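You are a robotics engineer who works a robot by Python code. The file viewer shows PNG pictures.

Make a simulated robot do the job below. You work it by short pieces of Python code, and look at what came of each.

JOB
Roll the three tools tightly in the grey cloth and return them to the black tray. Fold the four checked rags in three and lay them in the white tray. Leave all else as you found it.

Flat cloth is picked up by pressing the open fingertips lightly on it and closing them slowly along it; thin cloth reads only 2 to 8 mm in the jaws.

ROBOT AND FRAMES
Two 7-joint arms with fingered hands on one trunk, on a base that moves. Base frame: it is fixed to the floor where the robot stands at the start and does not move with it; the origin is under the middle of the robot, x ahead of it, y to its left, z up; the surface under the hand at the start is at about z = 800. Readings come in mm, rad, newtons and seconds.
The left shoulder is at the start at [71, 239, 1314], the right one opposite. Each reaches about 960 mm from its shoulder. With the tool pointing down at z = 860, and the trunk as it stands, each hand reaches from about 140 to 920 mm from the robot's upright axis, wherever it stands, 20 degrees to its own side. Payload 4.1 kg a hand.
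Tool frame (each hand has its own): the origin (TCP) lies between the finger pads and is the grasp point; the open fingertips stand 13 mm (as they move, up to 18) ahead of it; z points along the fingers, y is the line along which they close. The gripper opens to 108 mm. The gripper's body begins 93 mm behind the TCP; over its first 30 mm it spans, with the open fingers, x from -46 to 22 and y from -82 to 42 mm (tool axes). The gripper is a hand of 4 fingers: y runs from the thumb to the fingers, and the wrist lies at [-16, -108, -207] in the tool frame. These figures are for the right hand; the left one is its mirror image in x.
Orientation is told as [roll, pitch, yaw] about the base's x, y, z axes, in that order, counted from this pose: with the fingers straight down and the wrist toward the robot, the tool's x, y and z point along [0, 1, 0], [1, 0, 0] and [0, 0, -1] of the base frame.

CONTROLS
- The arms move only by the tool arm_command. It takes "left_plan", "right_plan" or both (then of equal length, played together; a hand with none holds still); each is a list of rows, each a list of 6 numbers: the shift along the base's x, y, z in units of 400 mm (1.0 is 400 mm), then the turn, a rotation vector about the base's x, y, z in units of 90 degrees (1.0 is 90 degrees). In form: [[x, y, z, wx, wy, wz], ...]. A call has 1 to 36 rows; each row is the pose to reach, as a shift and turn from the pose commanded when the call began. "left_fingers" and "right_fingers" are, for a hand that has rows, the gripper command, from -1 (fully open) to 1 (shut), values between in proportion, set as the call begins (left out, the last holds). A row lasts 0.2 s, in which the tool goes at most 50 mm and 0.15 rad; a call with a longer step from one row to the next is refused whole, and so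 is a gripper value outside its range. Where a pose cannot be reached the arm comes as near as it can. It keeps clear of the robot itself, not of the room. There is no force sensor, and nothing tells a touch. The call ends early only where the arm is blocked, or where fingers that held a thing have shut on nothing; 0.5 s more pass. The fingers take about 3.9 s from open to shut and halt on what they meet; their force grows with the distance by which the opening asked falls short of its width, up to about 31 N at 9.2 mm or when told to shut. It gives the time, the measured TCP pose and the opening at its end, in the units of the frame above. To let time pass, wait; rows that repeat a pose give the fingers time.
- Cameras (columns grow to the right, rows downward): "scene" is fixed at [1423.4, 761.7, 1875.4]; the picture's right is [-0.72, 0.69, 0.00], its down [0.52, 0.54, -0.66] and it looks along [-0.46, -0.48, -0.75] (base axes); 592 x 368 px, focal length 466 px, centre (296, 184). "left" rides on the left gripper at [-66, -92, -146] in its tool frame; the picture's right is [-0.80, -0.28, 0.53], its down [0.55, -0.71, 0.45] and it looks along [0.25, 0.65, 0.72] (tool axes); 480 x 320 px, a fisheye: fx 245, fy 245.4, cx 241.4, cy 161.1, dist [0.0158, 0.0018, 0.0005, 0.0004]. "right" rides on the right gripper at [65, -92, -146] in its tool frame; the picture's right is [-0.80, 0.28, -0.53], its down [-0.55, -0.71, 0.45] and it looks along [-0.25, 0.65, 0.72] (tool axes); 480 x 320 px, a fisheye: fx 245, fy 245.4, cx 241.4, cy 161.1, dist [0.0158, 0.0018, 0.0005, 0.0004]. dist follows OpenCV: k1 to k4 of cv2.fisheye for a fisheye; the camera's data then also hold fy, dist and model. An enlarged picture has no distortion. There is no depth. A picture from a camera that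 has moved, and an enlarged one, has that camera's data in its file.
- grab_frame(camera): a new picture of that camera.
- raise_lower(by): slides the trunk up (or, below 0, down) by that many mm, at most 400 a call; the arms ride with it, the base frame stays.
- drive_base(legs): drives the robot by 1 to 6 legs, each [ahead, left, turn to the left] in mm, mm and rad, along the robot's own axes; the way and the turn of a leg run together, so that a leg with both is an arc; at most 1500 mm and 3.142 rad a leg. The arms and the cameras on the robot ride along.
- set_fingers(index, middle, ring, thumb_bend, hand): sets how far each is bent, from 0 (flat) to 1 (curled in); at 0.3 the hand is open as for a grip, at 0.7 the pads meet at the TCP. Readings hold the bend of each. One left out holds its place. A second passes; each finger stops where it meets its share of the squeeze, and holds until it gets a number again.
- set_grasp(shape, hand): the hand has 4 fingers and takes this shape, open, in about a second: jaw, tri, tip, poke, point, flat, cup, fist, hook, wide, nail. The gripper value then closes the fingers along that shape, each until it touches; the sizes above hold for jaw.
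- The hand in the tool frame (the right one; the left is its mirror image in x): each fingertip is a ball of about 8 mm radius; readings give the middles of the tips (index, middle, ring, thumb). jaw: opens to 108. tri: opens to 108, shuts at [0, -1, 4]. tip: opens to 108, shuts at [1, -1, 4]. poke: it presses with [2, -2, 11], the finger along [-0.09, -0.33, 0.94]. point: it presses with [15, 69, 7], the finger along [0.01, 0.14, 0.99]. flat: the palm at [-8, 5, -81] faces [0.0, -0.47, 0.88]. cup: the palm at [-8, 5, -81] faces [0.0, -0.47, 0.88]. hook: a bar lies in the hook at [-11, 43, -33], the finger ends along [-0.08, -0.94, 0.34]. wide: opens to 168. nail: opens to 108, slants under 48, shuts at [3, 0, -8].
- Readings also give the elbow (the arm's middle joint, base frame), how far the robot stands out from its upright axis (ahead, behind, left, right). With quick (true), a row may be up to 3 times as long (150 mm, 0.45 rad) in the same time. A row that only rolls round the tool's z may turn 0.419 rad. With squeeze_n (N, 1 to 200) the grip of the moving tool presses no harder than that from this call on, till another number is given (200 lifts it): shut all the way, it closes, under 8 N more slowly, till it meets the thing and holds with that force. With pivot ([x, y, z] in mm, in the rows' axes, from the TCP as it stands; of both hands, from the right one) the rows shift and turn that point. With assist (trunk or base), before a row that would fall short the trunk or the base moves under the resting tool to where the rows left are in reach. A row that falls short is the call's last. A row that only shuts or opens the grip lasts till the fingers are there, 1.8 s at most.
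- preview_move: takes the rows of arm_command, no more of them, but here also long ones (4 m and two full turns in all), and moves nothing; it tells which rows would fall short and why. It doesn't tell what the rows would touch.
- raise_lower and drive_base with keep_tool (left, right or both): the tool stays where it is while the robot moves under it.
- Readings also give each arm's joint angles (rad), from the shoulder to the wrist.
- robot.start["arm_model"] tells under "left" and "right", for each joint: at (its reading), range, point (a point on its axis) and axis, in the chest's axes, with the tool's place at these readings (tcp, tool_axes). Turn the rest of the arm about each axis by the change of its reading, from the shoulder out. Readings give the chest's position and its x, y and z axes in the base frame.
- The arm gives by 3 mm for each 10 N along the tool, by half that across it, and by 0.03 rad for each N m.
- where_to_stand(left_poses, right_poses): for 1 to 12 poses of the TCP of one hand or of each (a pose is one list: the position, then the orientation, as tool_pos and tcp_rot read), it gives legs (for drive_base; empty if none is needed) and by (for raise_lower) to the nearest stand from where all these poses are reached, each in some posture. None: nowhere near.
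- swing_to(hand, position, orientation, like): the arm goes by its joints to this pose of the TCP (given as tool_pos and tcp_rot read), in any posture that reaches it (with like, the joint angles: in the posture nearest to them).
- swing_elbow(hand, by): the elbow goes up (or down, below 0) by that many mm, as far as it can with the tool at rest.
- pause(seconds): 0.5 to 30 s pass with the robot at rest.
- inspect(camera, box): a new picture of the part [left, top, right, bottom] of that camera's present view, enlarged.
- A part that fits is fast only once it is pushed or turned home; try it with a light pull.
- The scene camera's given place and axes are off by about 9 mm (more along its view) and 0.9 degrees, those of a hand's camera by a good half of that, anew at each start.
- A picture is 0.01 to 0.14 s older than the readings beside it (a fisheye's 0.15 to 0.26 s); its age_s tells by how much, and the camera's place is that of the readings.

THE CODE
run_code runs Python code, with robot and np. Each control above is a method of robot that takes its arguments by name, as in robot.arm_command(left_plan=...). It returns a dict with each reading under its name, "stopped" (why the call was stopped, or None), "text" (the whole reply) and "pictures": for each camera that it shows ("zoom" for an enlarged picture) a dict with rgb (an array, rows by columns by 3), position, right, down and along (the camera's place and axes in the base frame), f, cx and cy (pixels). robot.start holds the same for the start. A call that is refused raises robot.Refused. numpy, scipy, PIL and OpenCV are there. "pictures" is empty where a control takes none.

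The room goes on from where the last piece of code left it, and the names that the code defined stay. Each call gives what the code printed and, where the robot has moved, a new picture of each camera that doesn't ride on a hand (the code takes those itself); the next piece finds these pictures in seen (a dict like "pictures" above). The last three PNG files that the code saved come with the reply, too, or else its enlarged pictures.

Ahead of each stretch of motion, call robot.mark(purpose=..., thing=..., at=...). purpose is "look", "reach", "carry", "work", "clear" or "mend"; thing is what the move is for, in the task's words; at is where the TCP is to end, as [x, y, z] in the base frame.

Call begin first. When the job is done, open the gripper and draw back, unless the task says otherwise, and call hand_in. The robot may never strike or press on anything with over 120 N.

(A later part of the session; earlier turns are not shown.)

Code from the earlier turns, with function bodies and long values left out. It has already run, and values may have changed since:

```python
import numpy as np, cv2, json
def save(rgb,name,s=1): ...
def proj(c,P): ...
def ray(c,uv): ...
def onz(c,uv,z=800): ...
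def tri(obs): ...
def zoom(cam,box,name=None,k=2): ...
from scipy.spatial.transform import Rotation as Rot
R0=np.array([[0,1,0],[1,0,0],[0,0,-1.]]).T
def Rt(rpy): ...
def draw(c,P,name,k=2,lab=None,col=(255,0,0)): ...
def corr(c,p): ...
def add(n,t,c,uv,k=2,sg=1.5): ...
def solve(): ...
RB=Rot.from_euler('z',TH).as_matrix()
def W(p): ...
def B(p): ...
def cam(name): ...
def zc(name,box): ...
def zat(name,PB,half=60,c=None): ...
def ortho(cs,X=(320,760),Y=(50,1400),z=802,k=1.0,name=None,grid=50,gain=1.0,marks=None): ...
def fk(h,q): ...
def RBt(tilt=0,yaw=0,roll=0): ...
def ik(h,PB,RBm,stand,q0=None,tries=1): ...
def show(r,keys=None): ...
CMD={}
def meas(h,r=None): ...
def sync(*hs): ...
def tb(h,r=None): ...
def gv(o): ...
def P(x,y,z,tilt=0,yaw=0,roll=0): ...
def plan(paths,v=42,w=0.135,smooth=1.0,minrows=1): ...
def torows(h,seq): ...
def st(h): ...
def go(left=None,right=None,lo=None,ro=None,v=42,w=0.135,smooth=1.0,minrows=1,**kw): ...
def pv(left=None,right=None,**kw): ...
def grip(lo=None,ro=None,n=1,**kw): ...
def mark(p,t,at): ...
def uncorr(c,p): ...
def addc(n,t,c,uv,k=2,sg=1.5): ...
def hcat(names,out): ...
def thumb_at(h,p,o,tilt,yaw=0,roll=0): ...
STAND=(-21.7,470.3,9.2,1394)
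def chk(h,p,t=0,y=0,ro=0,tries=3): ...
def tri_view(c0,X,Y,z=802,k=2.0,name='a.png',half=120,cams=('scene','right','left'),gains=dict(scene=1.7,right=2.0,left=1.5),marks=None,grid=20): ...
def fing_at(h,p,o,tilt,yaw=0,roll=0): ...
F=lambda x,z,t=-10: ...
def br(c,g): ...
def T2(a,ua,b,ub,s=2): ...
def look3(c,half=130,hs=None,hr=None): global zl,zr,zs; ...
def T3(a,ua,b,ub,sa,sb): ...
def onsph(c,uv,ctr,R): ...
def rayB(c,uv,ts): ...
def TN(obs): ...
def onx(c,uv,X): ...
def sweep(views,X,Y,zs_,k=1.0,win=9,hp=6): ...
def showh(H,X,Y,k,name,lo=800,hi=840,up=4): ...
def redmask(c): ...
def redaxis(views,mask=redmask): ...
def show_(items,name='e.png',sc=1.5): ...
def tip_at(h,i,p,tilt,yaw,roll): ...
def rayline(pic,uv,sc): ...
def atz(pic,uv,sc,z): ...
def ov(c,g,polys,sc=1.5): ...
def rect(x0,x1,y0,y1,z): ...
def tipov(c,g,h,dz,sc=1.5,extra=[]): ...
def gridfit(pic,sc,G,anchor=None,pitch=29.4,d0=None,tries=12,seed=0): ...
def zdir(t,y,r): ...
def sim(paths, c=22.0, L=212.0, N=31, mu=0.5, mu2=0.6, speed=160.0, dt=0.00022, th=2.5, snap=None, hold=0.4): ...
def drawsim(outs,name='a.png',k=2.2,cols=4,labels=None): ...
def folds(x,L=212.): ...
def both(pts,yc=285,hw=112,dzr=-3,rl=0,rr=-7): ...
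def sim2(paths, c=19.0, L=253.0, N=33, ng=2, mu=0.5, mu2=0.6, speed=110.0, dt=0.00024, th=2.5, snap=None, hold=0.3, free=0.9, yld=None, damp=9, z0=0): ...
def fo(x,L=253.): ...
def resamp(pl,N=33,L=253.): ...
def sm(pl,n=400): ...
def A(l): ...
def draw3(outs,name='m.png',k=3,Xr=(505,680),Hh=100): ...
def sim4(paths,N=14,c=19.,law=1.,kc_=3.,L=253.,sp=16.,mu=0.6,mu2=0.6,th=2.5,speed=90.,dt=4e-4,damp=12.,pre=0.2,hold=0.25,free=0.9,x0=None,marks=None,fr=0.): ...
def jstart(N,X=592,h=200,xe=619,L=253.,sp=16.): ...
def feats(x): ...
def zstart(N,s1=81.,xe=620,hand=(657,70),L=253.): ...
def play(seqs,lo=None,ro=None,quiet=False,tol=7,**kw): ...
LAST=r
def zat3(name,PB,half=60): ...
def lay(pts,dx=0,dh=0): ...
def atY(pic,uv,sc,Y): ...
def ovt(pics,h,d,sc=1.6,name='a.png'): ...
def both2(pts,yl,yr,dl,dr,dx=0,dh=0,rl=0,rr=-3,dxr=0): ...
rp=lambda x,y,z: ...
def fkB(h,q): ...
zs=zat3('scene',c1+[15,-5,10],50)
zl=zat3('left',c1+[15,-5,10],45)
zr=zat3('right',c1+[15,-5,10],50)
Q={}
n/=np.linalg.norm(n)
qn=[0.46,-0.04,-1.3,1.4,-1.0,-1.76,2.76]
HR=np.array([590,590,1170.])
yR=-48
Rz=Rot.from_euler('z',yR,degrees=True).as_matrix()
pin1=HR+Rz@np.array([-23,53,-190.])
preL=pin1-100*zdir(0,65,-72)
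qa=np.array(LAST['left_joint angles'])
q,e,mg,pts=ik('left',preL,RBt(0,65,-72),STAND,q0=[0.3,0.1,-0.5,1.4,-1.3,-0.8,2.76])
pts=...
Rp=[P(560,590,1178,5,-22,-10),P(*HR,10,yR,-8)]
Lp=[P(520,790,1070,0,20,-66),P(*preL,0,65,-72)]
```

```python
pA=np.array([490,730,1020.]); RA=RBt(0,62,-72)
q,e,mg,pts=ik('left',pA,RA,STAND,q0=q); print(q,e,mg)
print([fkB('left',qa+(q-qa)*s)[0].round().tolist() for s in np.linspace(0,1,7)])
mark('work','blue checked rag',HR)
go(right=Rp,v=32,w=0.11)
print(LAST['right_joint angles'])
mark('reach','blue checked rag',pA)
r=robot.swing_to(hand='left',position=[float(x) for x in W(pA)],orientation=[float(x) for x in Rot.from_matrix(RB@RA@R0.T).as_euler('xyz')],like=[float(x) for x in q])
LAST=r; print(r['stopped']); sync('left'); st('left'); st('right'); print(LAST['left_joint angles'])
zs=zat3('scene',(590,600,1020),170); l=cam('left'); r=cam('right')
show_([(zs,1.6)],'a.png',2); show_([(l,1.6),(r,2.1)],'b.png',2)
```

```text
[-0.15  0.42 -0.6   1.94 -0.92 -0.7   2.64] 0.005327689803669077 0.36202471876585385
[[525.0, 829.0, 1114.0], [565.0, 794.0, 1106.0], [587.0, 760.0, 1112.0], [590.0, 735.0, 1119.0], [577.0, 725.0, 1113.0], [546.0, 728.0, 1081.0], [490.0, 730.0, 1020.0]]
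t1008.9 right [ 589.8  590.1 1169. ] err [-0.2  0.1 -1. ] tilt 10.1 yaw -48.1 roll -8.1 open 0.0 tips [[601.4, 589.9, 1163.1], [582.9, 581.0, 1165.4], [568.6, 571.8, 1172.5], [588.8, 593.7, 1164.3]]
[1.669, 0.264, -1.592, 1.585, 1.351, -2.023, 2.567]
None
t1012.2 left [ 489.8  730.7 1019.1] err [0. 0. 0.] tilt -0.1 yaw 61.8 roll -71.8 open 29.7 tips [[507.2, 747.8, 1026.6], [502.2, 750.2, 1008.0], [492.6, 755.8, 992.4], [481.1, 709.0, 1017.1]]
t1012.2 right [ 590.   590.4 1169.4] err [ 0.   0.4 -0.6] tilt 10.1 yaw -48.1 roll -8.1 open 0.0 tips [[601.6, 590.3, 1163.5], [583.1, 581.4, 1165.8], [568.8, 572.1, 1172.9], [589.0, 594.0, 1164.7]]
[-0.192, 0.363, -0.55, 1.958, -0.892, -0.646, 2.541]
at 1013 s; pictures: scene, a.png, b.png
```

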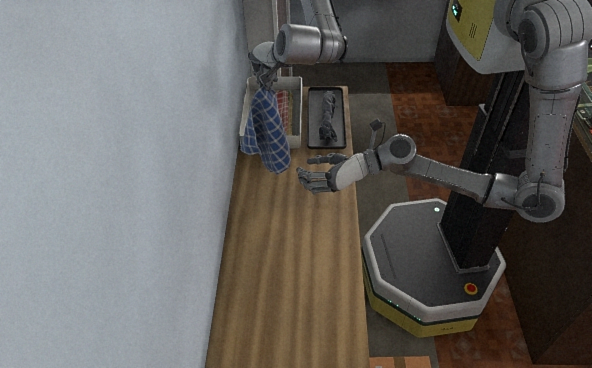

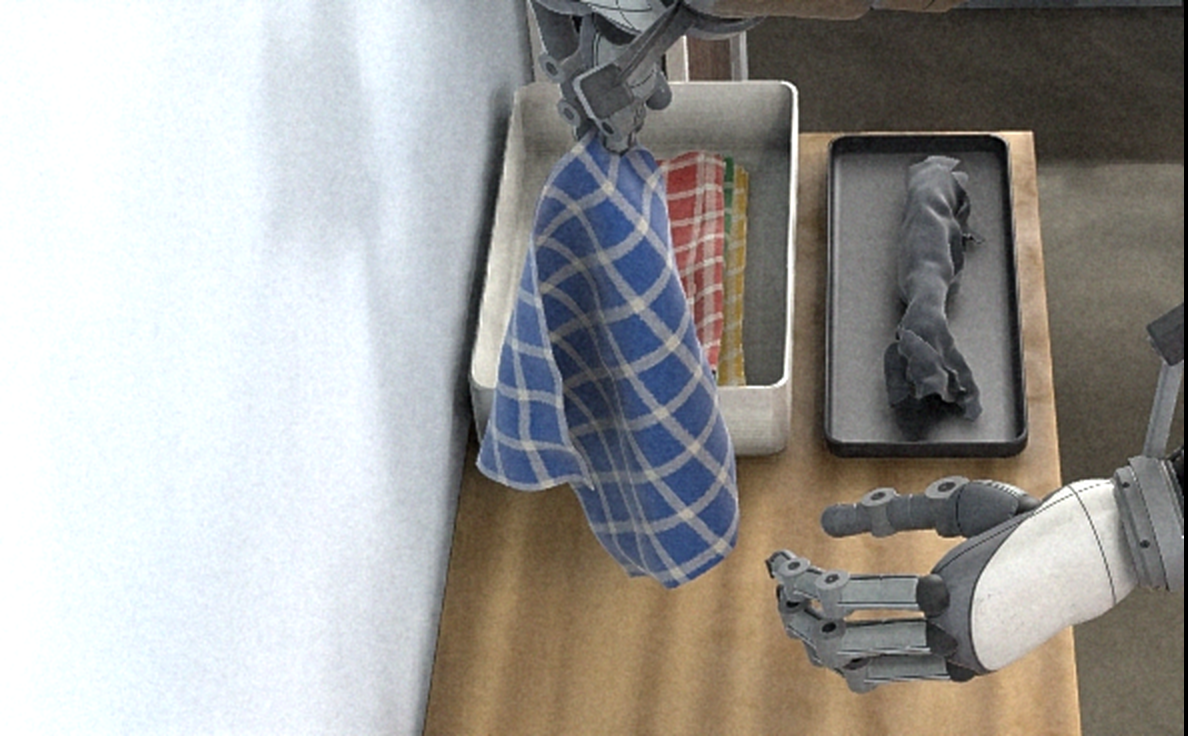

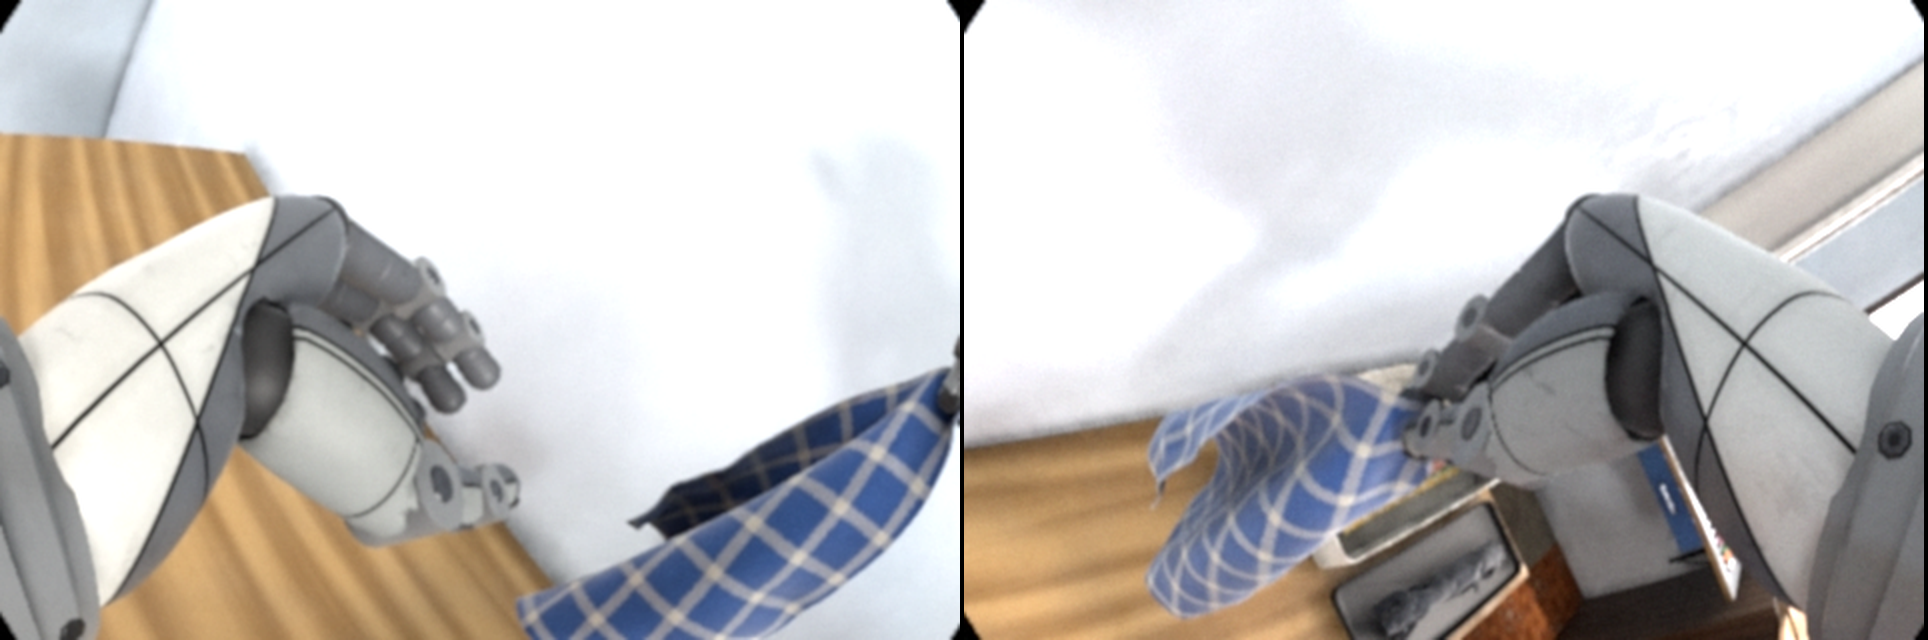

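```python
c1,e=TN([(zs,(594,490),2),(l,(627,523),2),(r,(1151-964,509),2)]); print(c1,e)
zs=zat3('scene',c1+[15,0,10],50); zl=zat3('left',c1+[15,0,10],45); zr=zat3('right',c1+[15,0,10],50)
show_([(zs,1.6)],'a.png',2); show_([(zl,2.2),(zr,2.1)],'b.png',1.9)
```

```text
[612.5 641.9 972.1] [1.8 0.6 1.9]
at 1014 s; pictures: a.png, b.png
```

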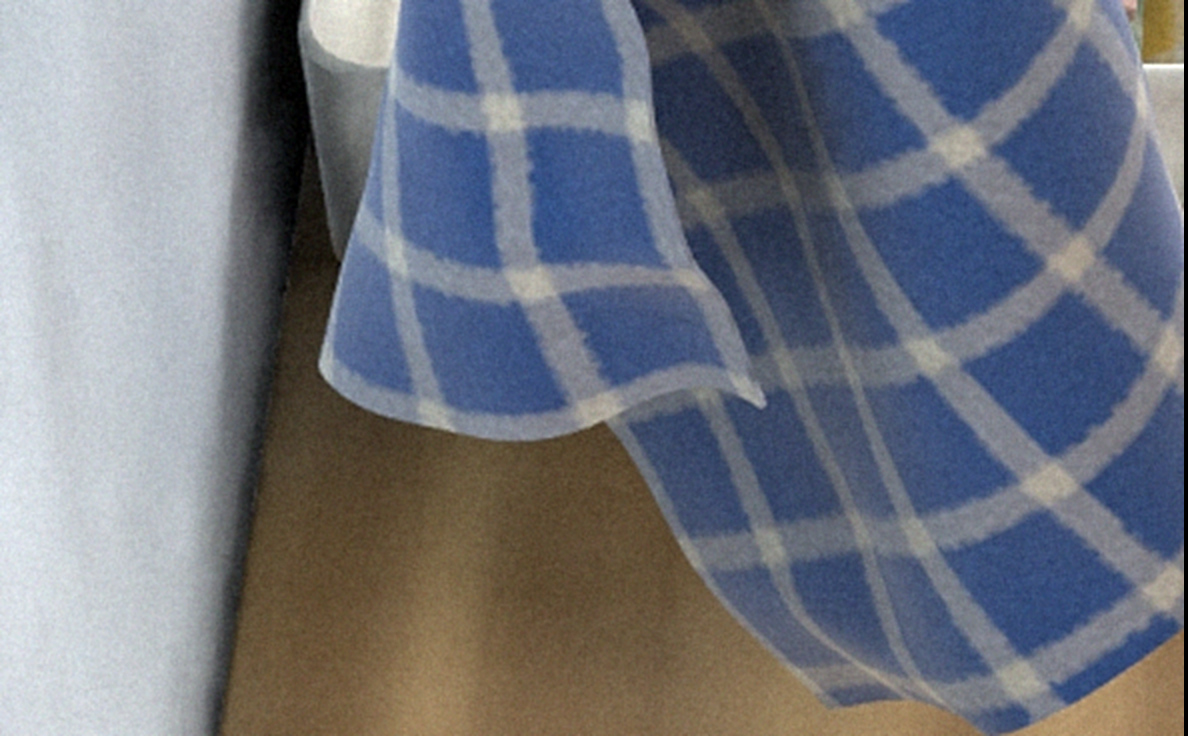

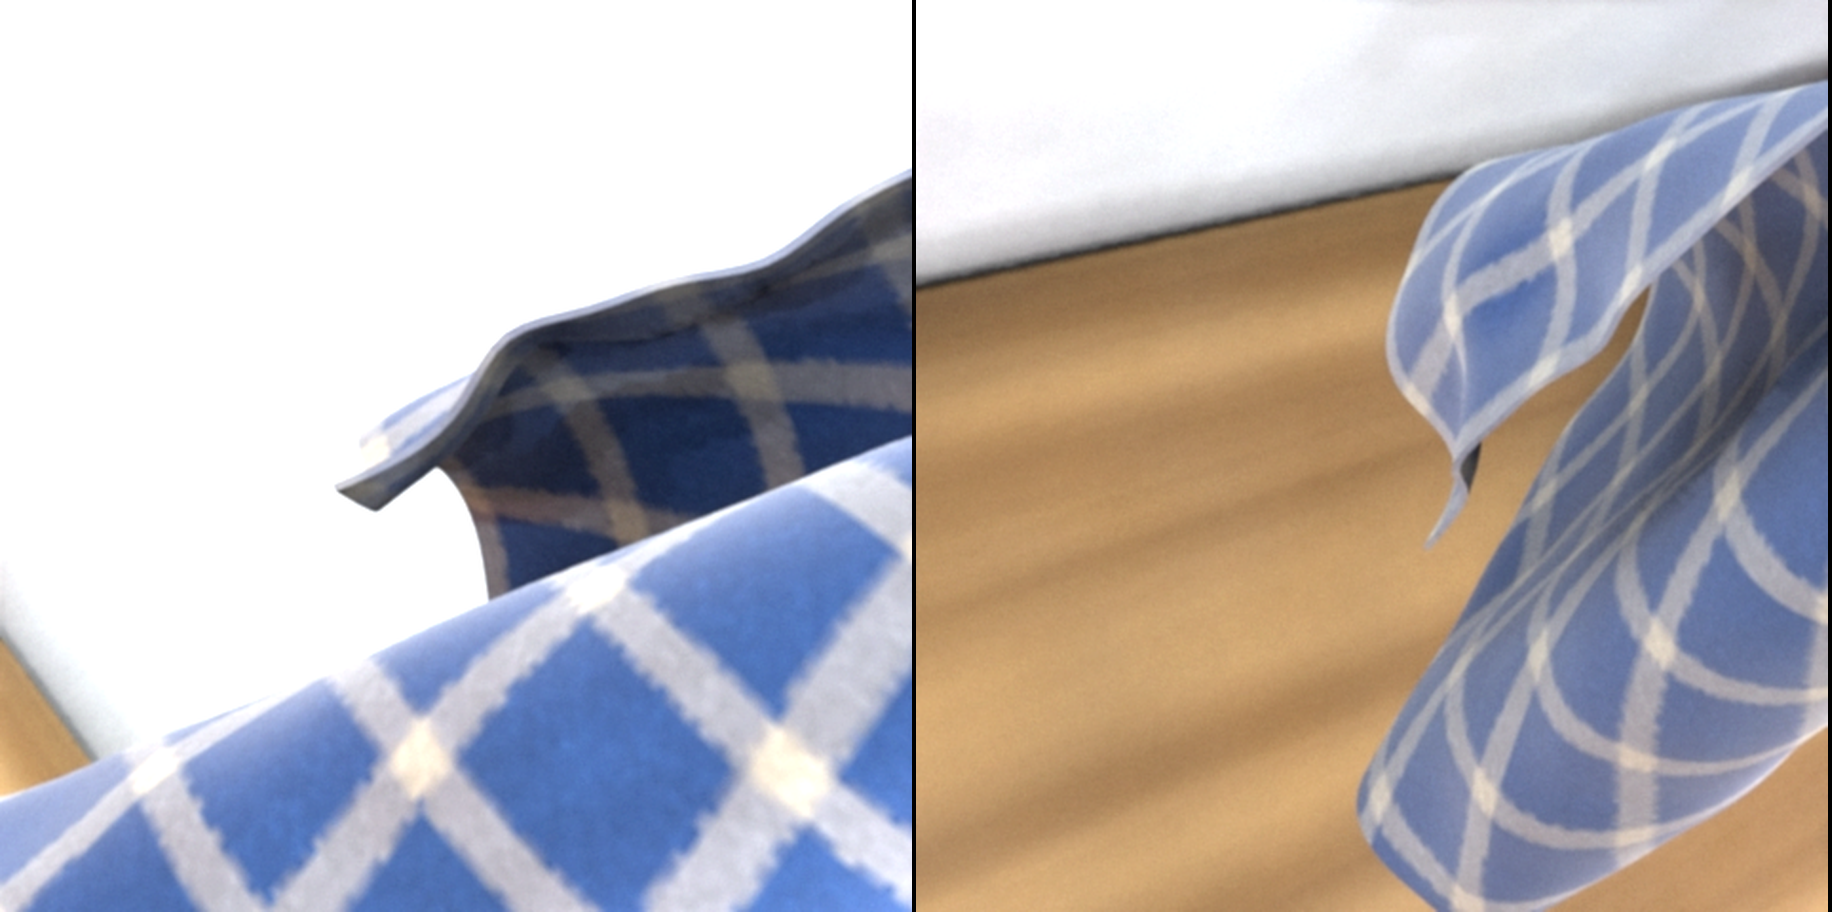

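```python
Q={}
for n,a,b,c in [('cor',(765,406),(337,488),(510,548)),('B',(692,278),(520,335),(548,440)),('F',(598,408),(375,445),(508,400)),('b1',(928,355),(595,590),(624,652)),('b2',(1072,258),(790,775),(745,645)),('b3',(1048,482),(420,760),(568,797))]:
    Q[n],e=TN([(zs,a,2),(zl,b,1.9),(zr,c,1.9)]); print(n,Q[n],e)
for n,a,b in [('D',(528,282),(537,315)),('C',(640,120),(626,365)),('E',(503,112),(645,240)),('b4',(958,147),(812,490)),('b5',(1020,680),(464,800))]:
    Q[n],e=T3(zs,a,zr,b,2,1.9); print(n,Q[n],e)
for a,b in [('cor','B'),('B','C'),('cor','F'),('B','D'),('F','D'),('cor','D')]: print(a,b,Q[b]-Q[a],np.linalg.norm(Q[b]-Q[a]).round(1))
```

```text
cor [603.9 642.1 973.1] [1.1 0.7 0.7]
B [ 614.3  644.1 1006.4] [2.2 0.8 1.7]
F [630.9 637.  967.8] [0.8 1.2 0.5]
b1 [578.8 634.3 996.9] [13.3 15.8  2.9]
b2 [ 563.4  617.9 1006.1] [18.  20.4  9.8]
b3 [561.2 636.1 970.6] [13.3 18.4  5.7]
D [639.1 637.9 997.5] 0.3
C [ 619.1  639.  1033.1] 0.5
E [ 641.1  628.5 1024.6] 0.3
b4 [584.1 595.8 985.7] 8.6
b5 [567.  642.3 911.9] 0.0
cor B [10.4  2.  33.3] 34.9
B C [ 4.8 -5.1 26.7] 27.6
cor F [27.  -5.1 -5.3] 28.0
B D [24.8 -6.2 -8.9] 27.1
F D [ 8.2  0.9 29.7] 30.8
cor D [35.2 -4.2 24.4] 43.0
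at 1014 s; pictures: none, as the robot has not moved
```

```python
S_=[(850,10),(958,147),(1072,258),(1170,352),(928,355),(1048,482),(1162,588),(915,535),(1020,680),(770,548),(835,200),(790,375)]
R_=[(812,490),(745,645),(722,762),(720,838),(624,652),(568,797),(550,905),(464,800),(540,690),(712,545)]
L_=[(595,590),(790,775),(420,760),(150,778),(905,530)]
for a in S_:
    for b in R_:
        p,e=T3(zs,a,zr,b,2,1.9)
        if e<1.3:
            m=[(c,TN([(zs,a,2),(zr,b,1.9),(zl,c,1.9)])[1].max()) for c in L_]; m=min(m,key=lambda t:t[1])
            print(a,b,p,e,m if m[1]<3 else '')
```

```text
(850, 10) (812, 490) [ 588.9  618.9 1037.1] 1.2 
(850, 10) (540, 690) [ 579.8  674.1 1087.9] 0.7 
(958, 147) (745, 645) [ 572.1  626.5 1015.7] 0.1 ((595, 590), np.float64(1.4))
(958, 147) (568, 797) [ 566.6  664.1 1051.7] 1.0 
(1072, 258) (722, 762) [555.6 625.3 990.8] 0.1 ((420, 760), np.float64(1.4))
(1072, 258) (550, 905) [ 552.4  661.5 1025.9] 0.3 
(1170, 352) (720, 838) [541.7 619.4 964.1] 0.3 
(928, 355) (624, 652) [579.2 630.  973.9] 0.3 
(1048, 482) (568, 797) [560.5 637.2 952.8] 0.1 ((150, 778), np.float64(1.9))
(1162, 588) (722, 762) [547.3 585.  873.5] 0.5 
(1162, 588) (550, 905) [543.3 636.9 928.1] 0.1 
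(1020, 680) (464, 800) [567.  642.3 911.9] 0.0
at 1014 s; pictures: none, as the robot has not moved
```

```python
u1=(Q['B']-Q['cor']); u1/=np.linalg.norm(u1); u2=(Q['F']-Q['cor']); u2/=np.linalg.norm(u2)
pin=Q['cor']+14*u1+15*u2; Rl=RBt(-5,50,-76); tgt=pin-Rl@np.array([0,0,4.])+[0,1,0]; print(pin,tgt,Rl.T@u1,Rl.T@u2)
a=np.array([0.82,-0.57,-0.1])
Lp=[P(*(tgt-50*a+[0,3,0]),-5,50,-76),P(*(tgt-20*a+[0,3,0]),-5,50,-76),P(*tgt,-5,50,-76)]
mark('reach','blue checked rag',tgt)
go(left=Lp,lo=27,v=[36,20,12])
zs=zat3('scene',pin,55); zl=zat3('left',pin,40); zr=zat3('right',pin,50)
show_([(zs,1.6)],'a.png',2); show_([(zl,2.0),(zr,2.1)],'b.png',1.9)
```

```text
[622.54 640.17 983.6 ] [619.62 643.73 984.56] [-0.99  0.15 -0.05] [-0.06  0.5   0.87]
t1016.3 left [619.8 642.8 985.4] err [ 0.2 -1.   0.8] tilt -4.9 yaw 50.2 roll -76.2 open 27.3 tips [[638.8, 655.8, 990.4], [634.7, 656.9, 973.2], [626.5, 661.7, 956.6], [607.8, 624.3, 985.3]]
at 1017 s; pictures: scene, a.png, b.png
```

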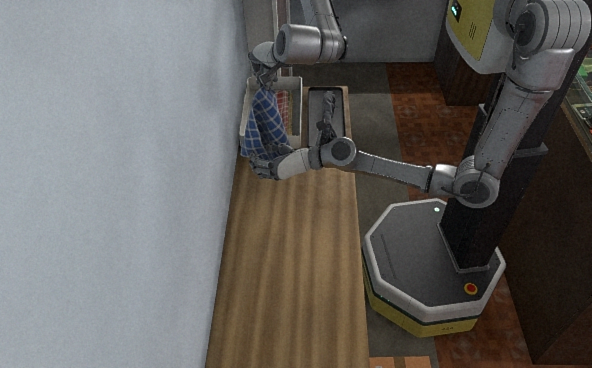

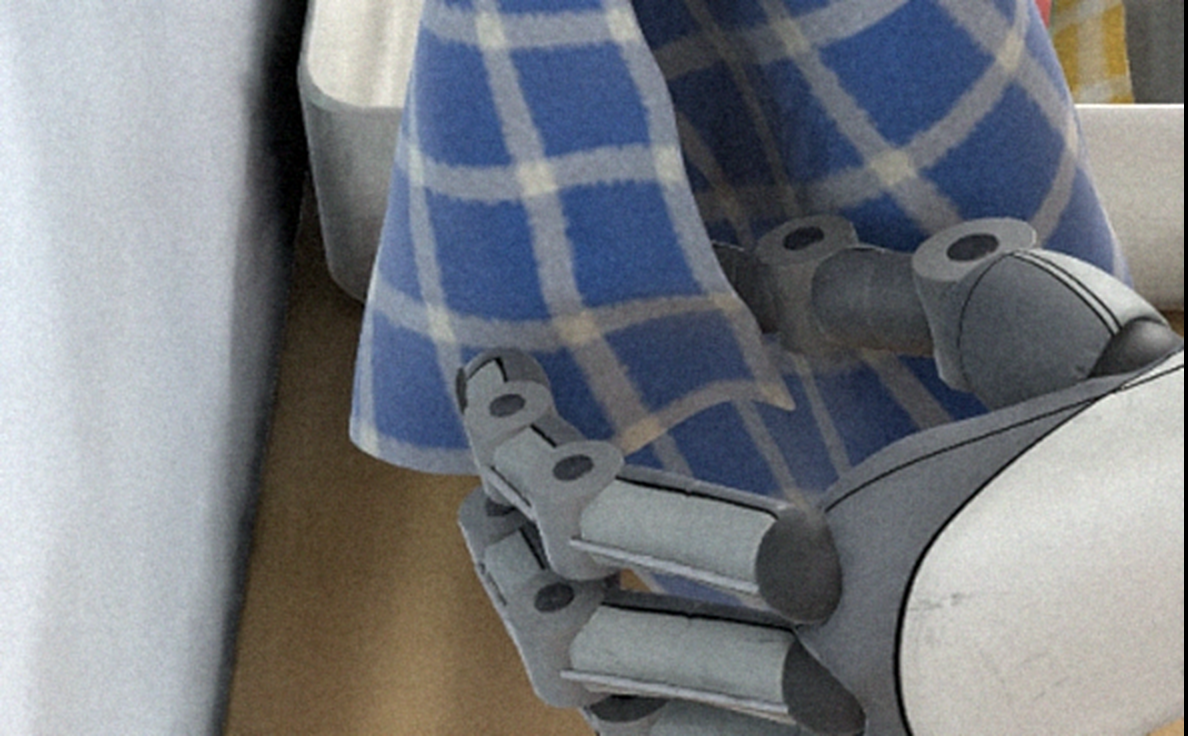

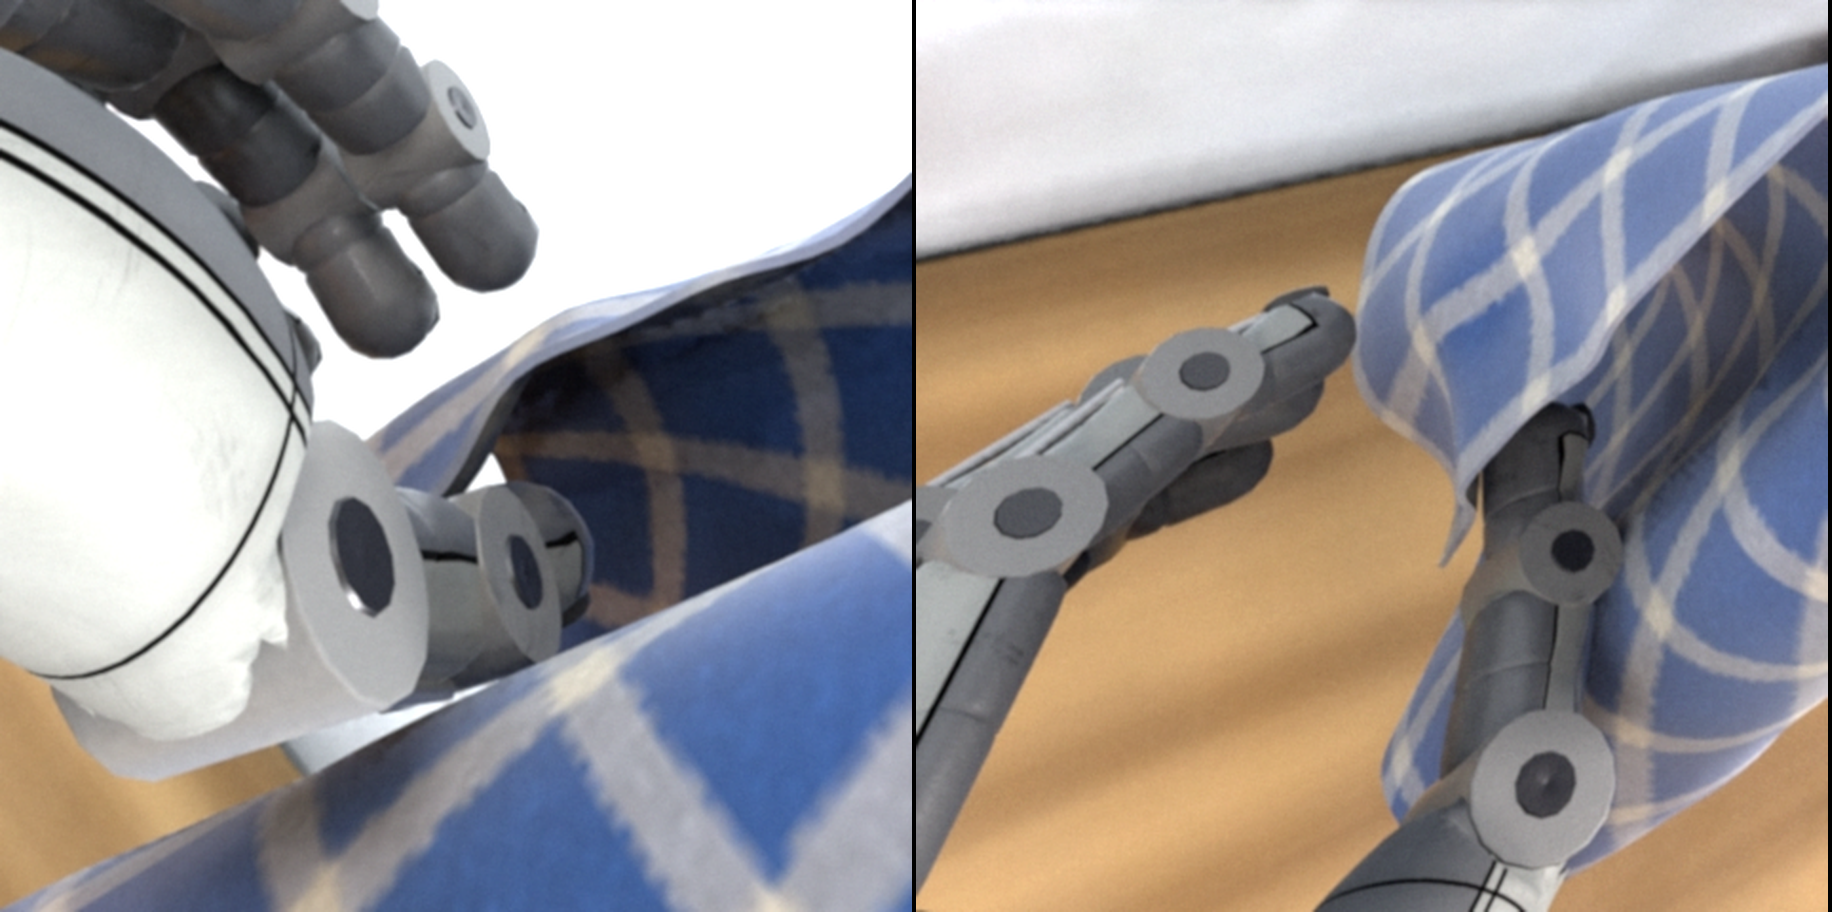

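```python
cc,e=T3(zs,(795,408),zr,(525,567),2,1.9); ff,e2=T3(zs,(632,432),zr,(480,410),2,1.9); dd,e3=T3(zs,(575,328),zr,(506,345),2,1.9)
print(cc,e,ff,e2,dd,e3)
pc=CMD['left'][0]+CMD['left'][1]@[0,0,4]
du1=(pc-cc)@u1; du2=(pc-cc)@u2; print(du1,du2)
if 10<du1<21 and 10<du2<23:
    grip(lo=0,n=2,squeeze_n=11)
    zs=zat3('scene',pin,55); zl=zat3('left',pin,40); zr=zat3('right',pin,50)
    show_([(zs,1.6)],'a.png',2); show_([(zl,2.0),(zr,2.1)],'b.png',1.9)
```

```text
[592.6 638.8 971.6] 2.4 [622.4 638.8 965.9] 3.0 [628.9 640.7 993.6] 2.0
20.482317640952257 26.18230734915813
at 1017 s; pictures: none, as the robot has not moved
```

```python
zs=zat3('scene',pin,55); zl=zat3('left',pin,40); zr=zat3('right',pin,50)
show_([(zs,1.6)],'a.png',2); show_([(zl,2.0),(zr,2.1)],'b.png',1.9)
for n,p in [('old',Q['cor']),('new',cc)]: print(n,proj(zs,W(p))*2,proj(zr,W(p))*1.9+[916,0])
print([ (proj(zr,W(p))*1.9+[916,0]).round() for p in tb('left')],[ (proj(zs,W(p))*2).round() for p in tb('left')])
```

```text
old [715.24 416.38] [1413.22  523.24]
new [781.16 409.29] [1446.43  579.12]
[array([1304.,  336.]), array([1276.,  387.]), array([1230.,  466.]), array([1539.,  446.])] [array([501., 402.]), array([533., 476.]), array([586., 561.]), array([695., 296.])]
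at 1020 s; pictures: a.png, b.png
```

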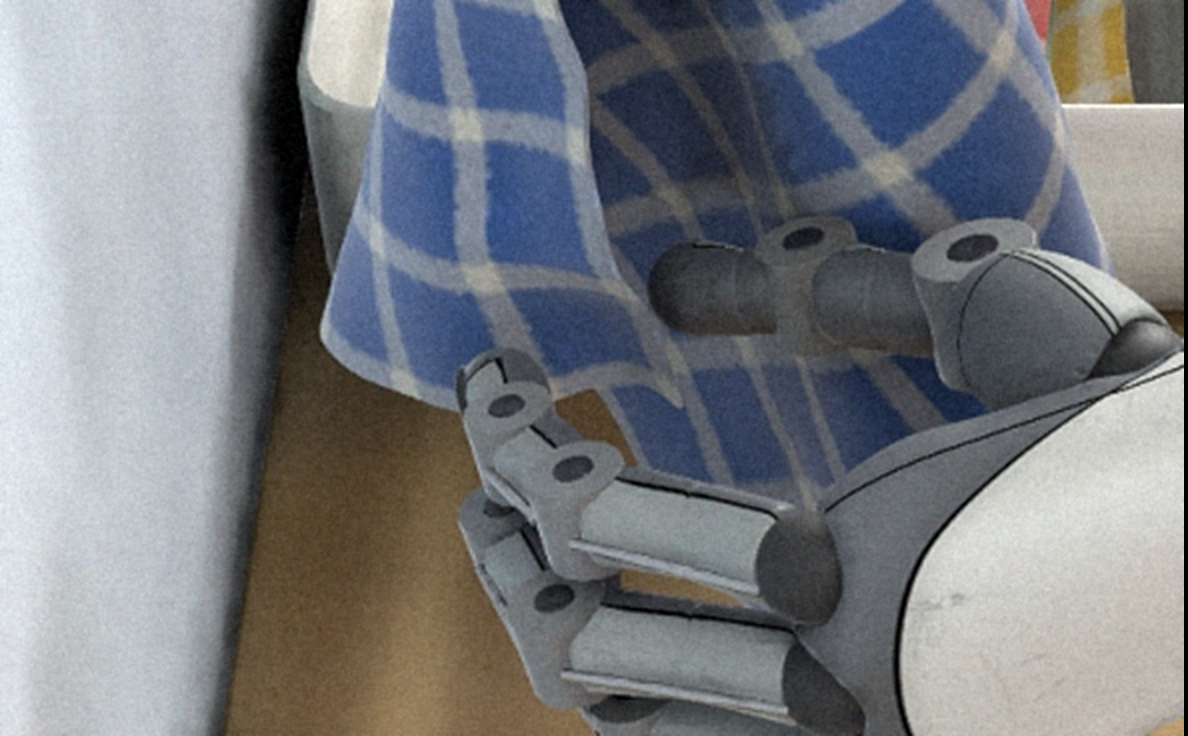

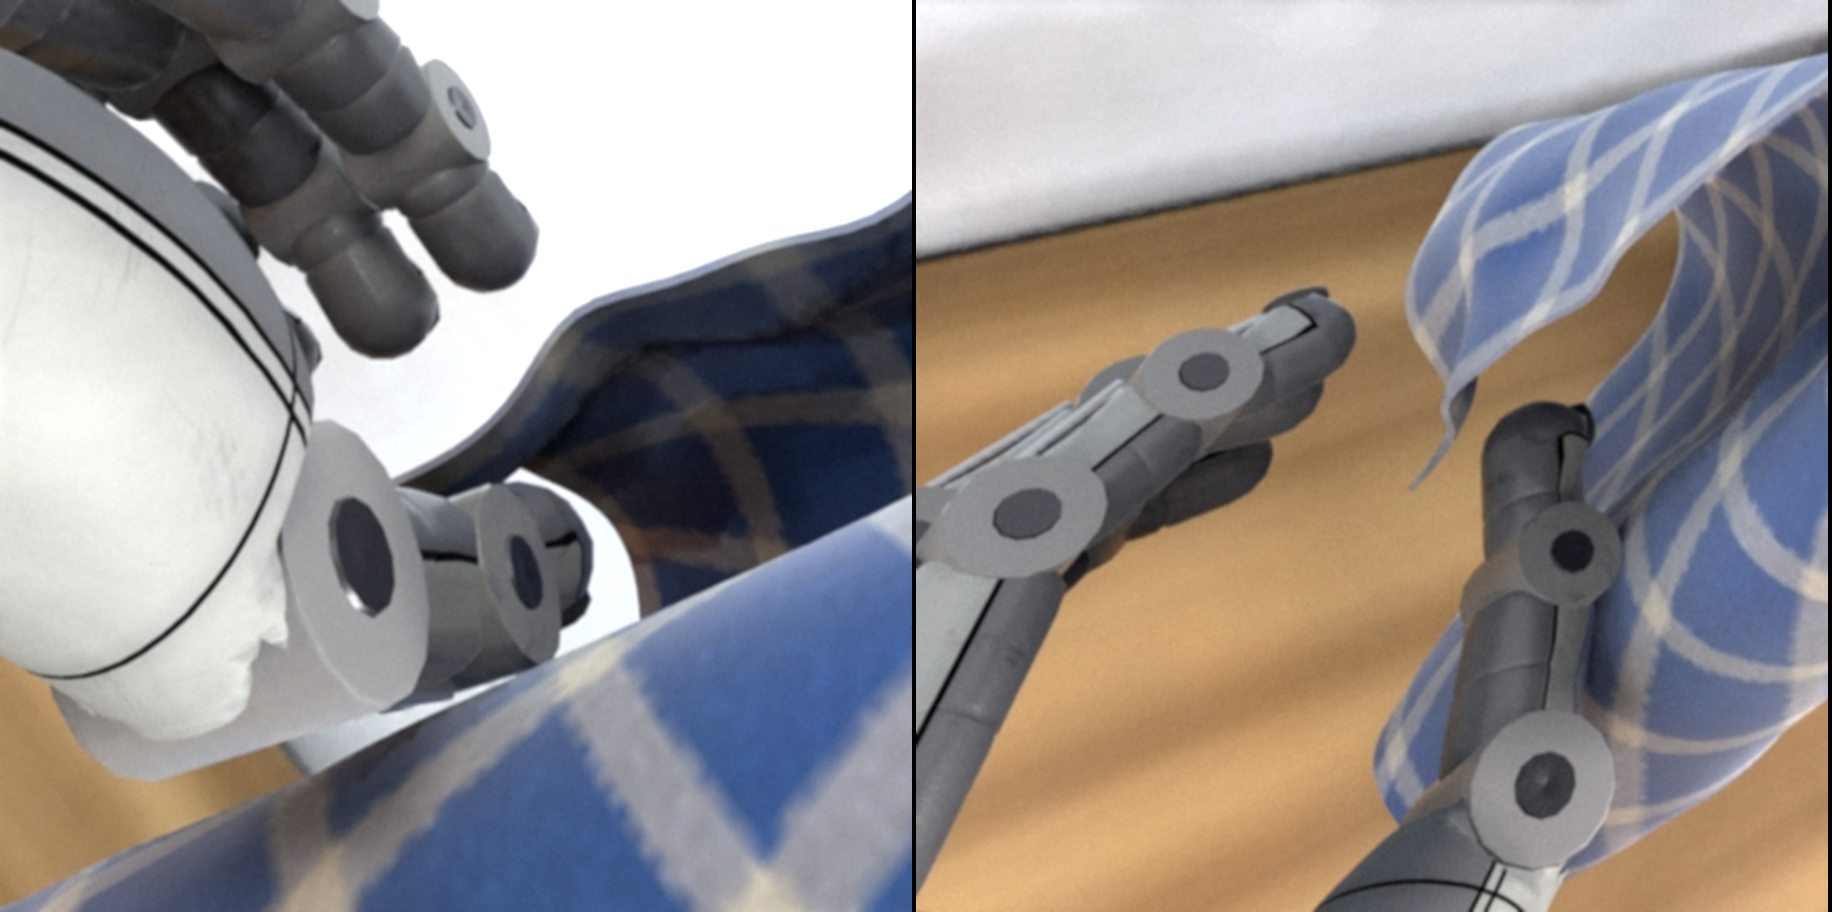

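```python
robot.pause(seconds=4)
ims=[]
for i in range(4):
    ims.append((zat3('right',pin,35),2.1))
    if i<3: robot.pause(seconds=0.5)
zs=zat3('scene',pin,55)
show_(ims,'b.png',1.0); show_([(zs,1.6)],'a.png',2); zr=ims[-1][0]
print(proj(zr,W(Q['cor'])),proj(zs,W(Q['cor']))*2)
```

```text
[252.62 311.12] [715.24 416.38]
at 1026 s; pictures: scene, b.png, a.png
```

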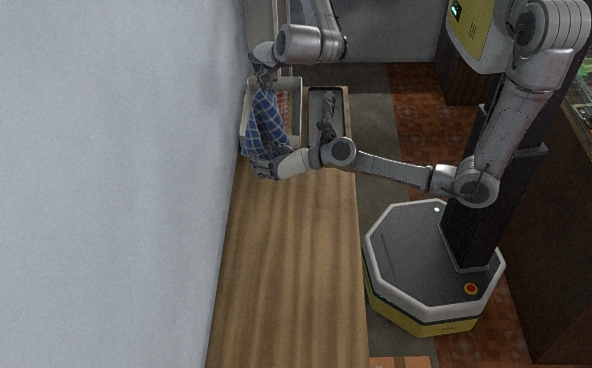

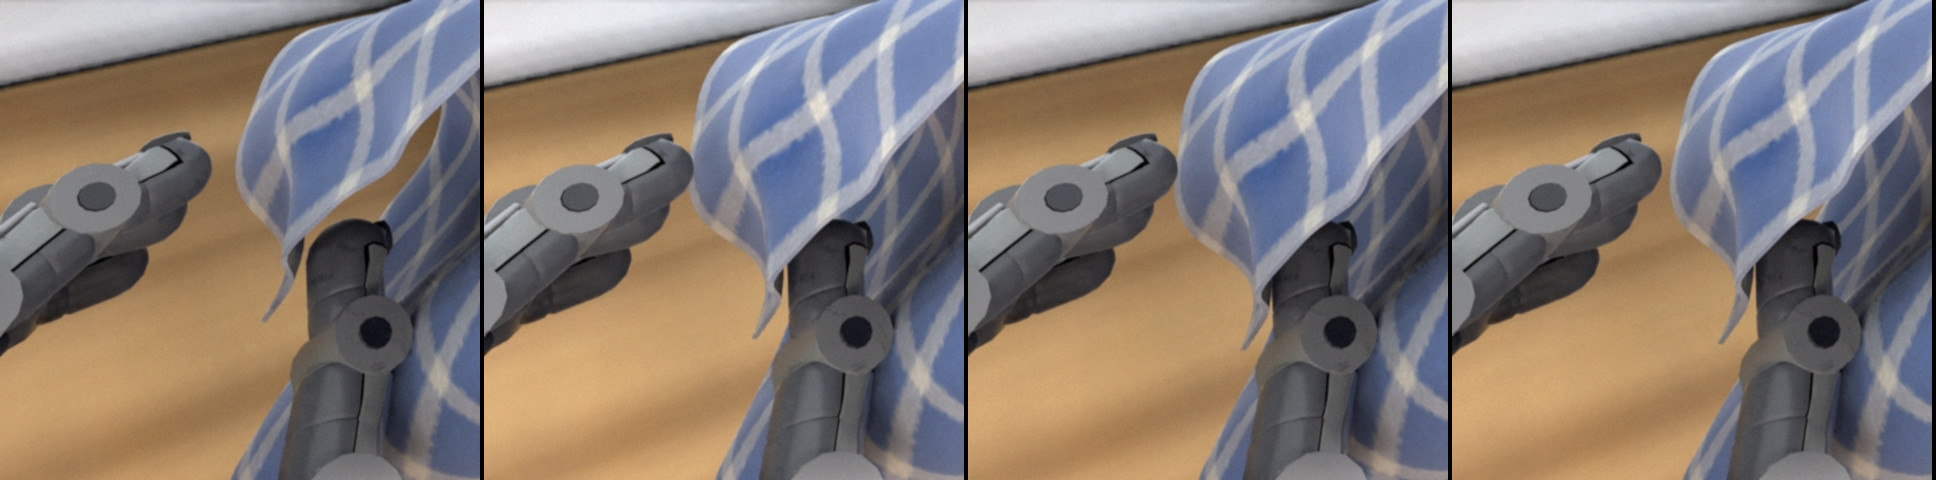

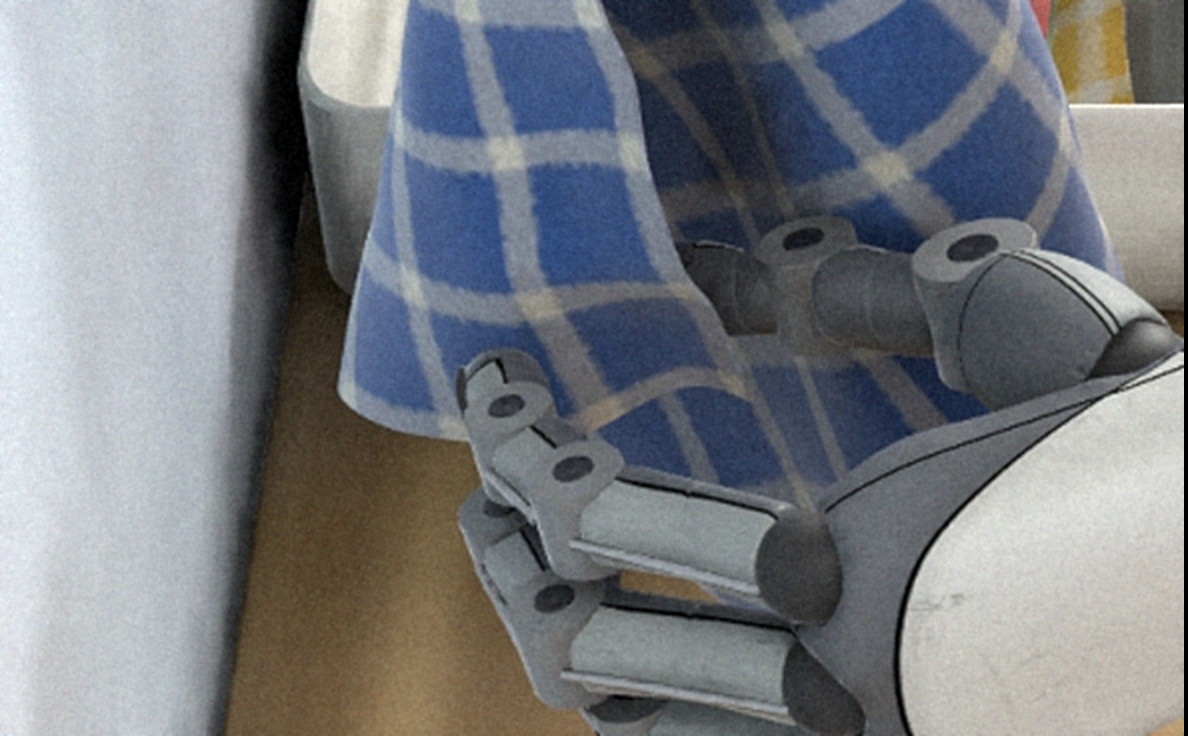

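```python
tgt2=tgt+np.array([-4,-2,-1.])
mark('reach','blue checked rag',tgt2)
go(left=[P(*tgt2,-5,50,-76)],lo=0,squeeze_n=11,minrows=6)
grip(lo=0,n=1,squeeze_n=11)
zs=zat3('scene',pin,55); zl=zat3('left',pin,40); zr=zat3('right',pin,50)
show_([(zs,1.6)],'a.png',2); show_([(zl,2.0),(zr,2.1)],'b.png',1.9)
```

```text
t1029.8 left [616.1 641.6 984.2] err [ 0.5 -0.2  0.6] tilt -4.9 yaw 50.3 roll -76.1 open 0.0 tips [[622.4, 640.2, 990.9], [617.7, 640.2, 973.3], [610.4, 643.7, 957.0], [612.5, 632.1, 984.5]]
t1030.6 left [616.2 641.5 984.3] err [ 0.6 -0.2  0.7] tilt -4.9 yaw 50.3 roll -76.2 open 0.0 tips [[622.5, 640.1, 991.0], [617.8, 640.1, 973.4], [610.5, 643.5, 957.0], [612.6, 632.0, 984.6]]
at 1031 s; pictures: scene, a.png, b.png
```

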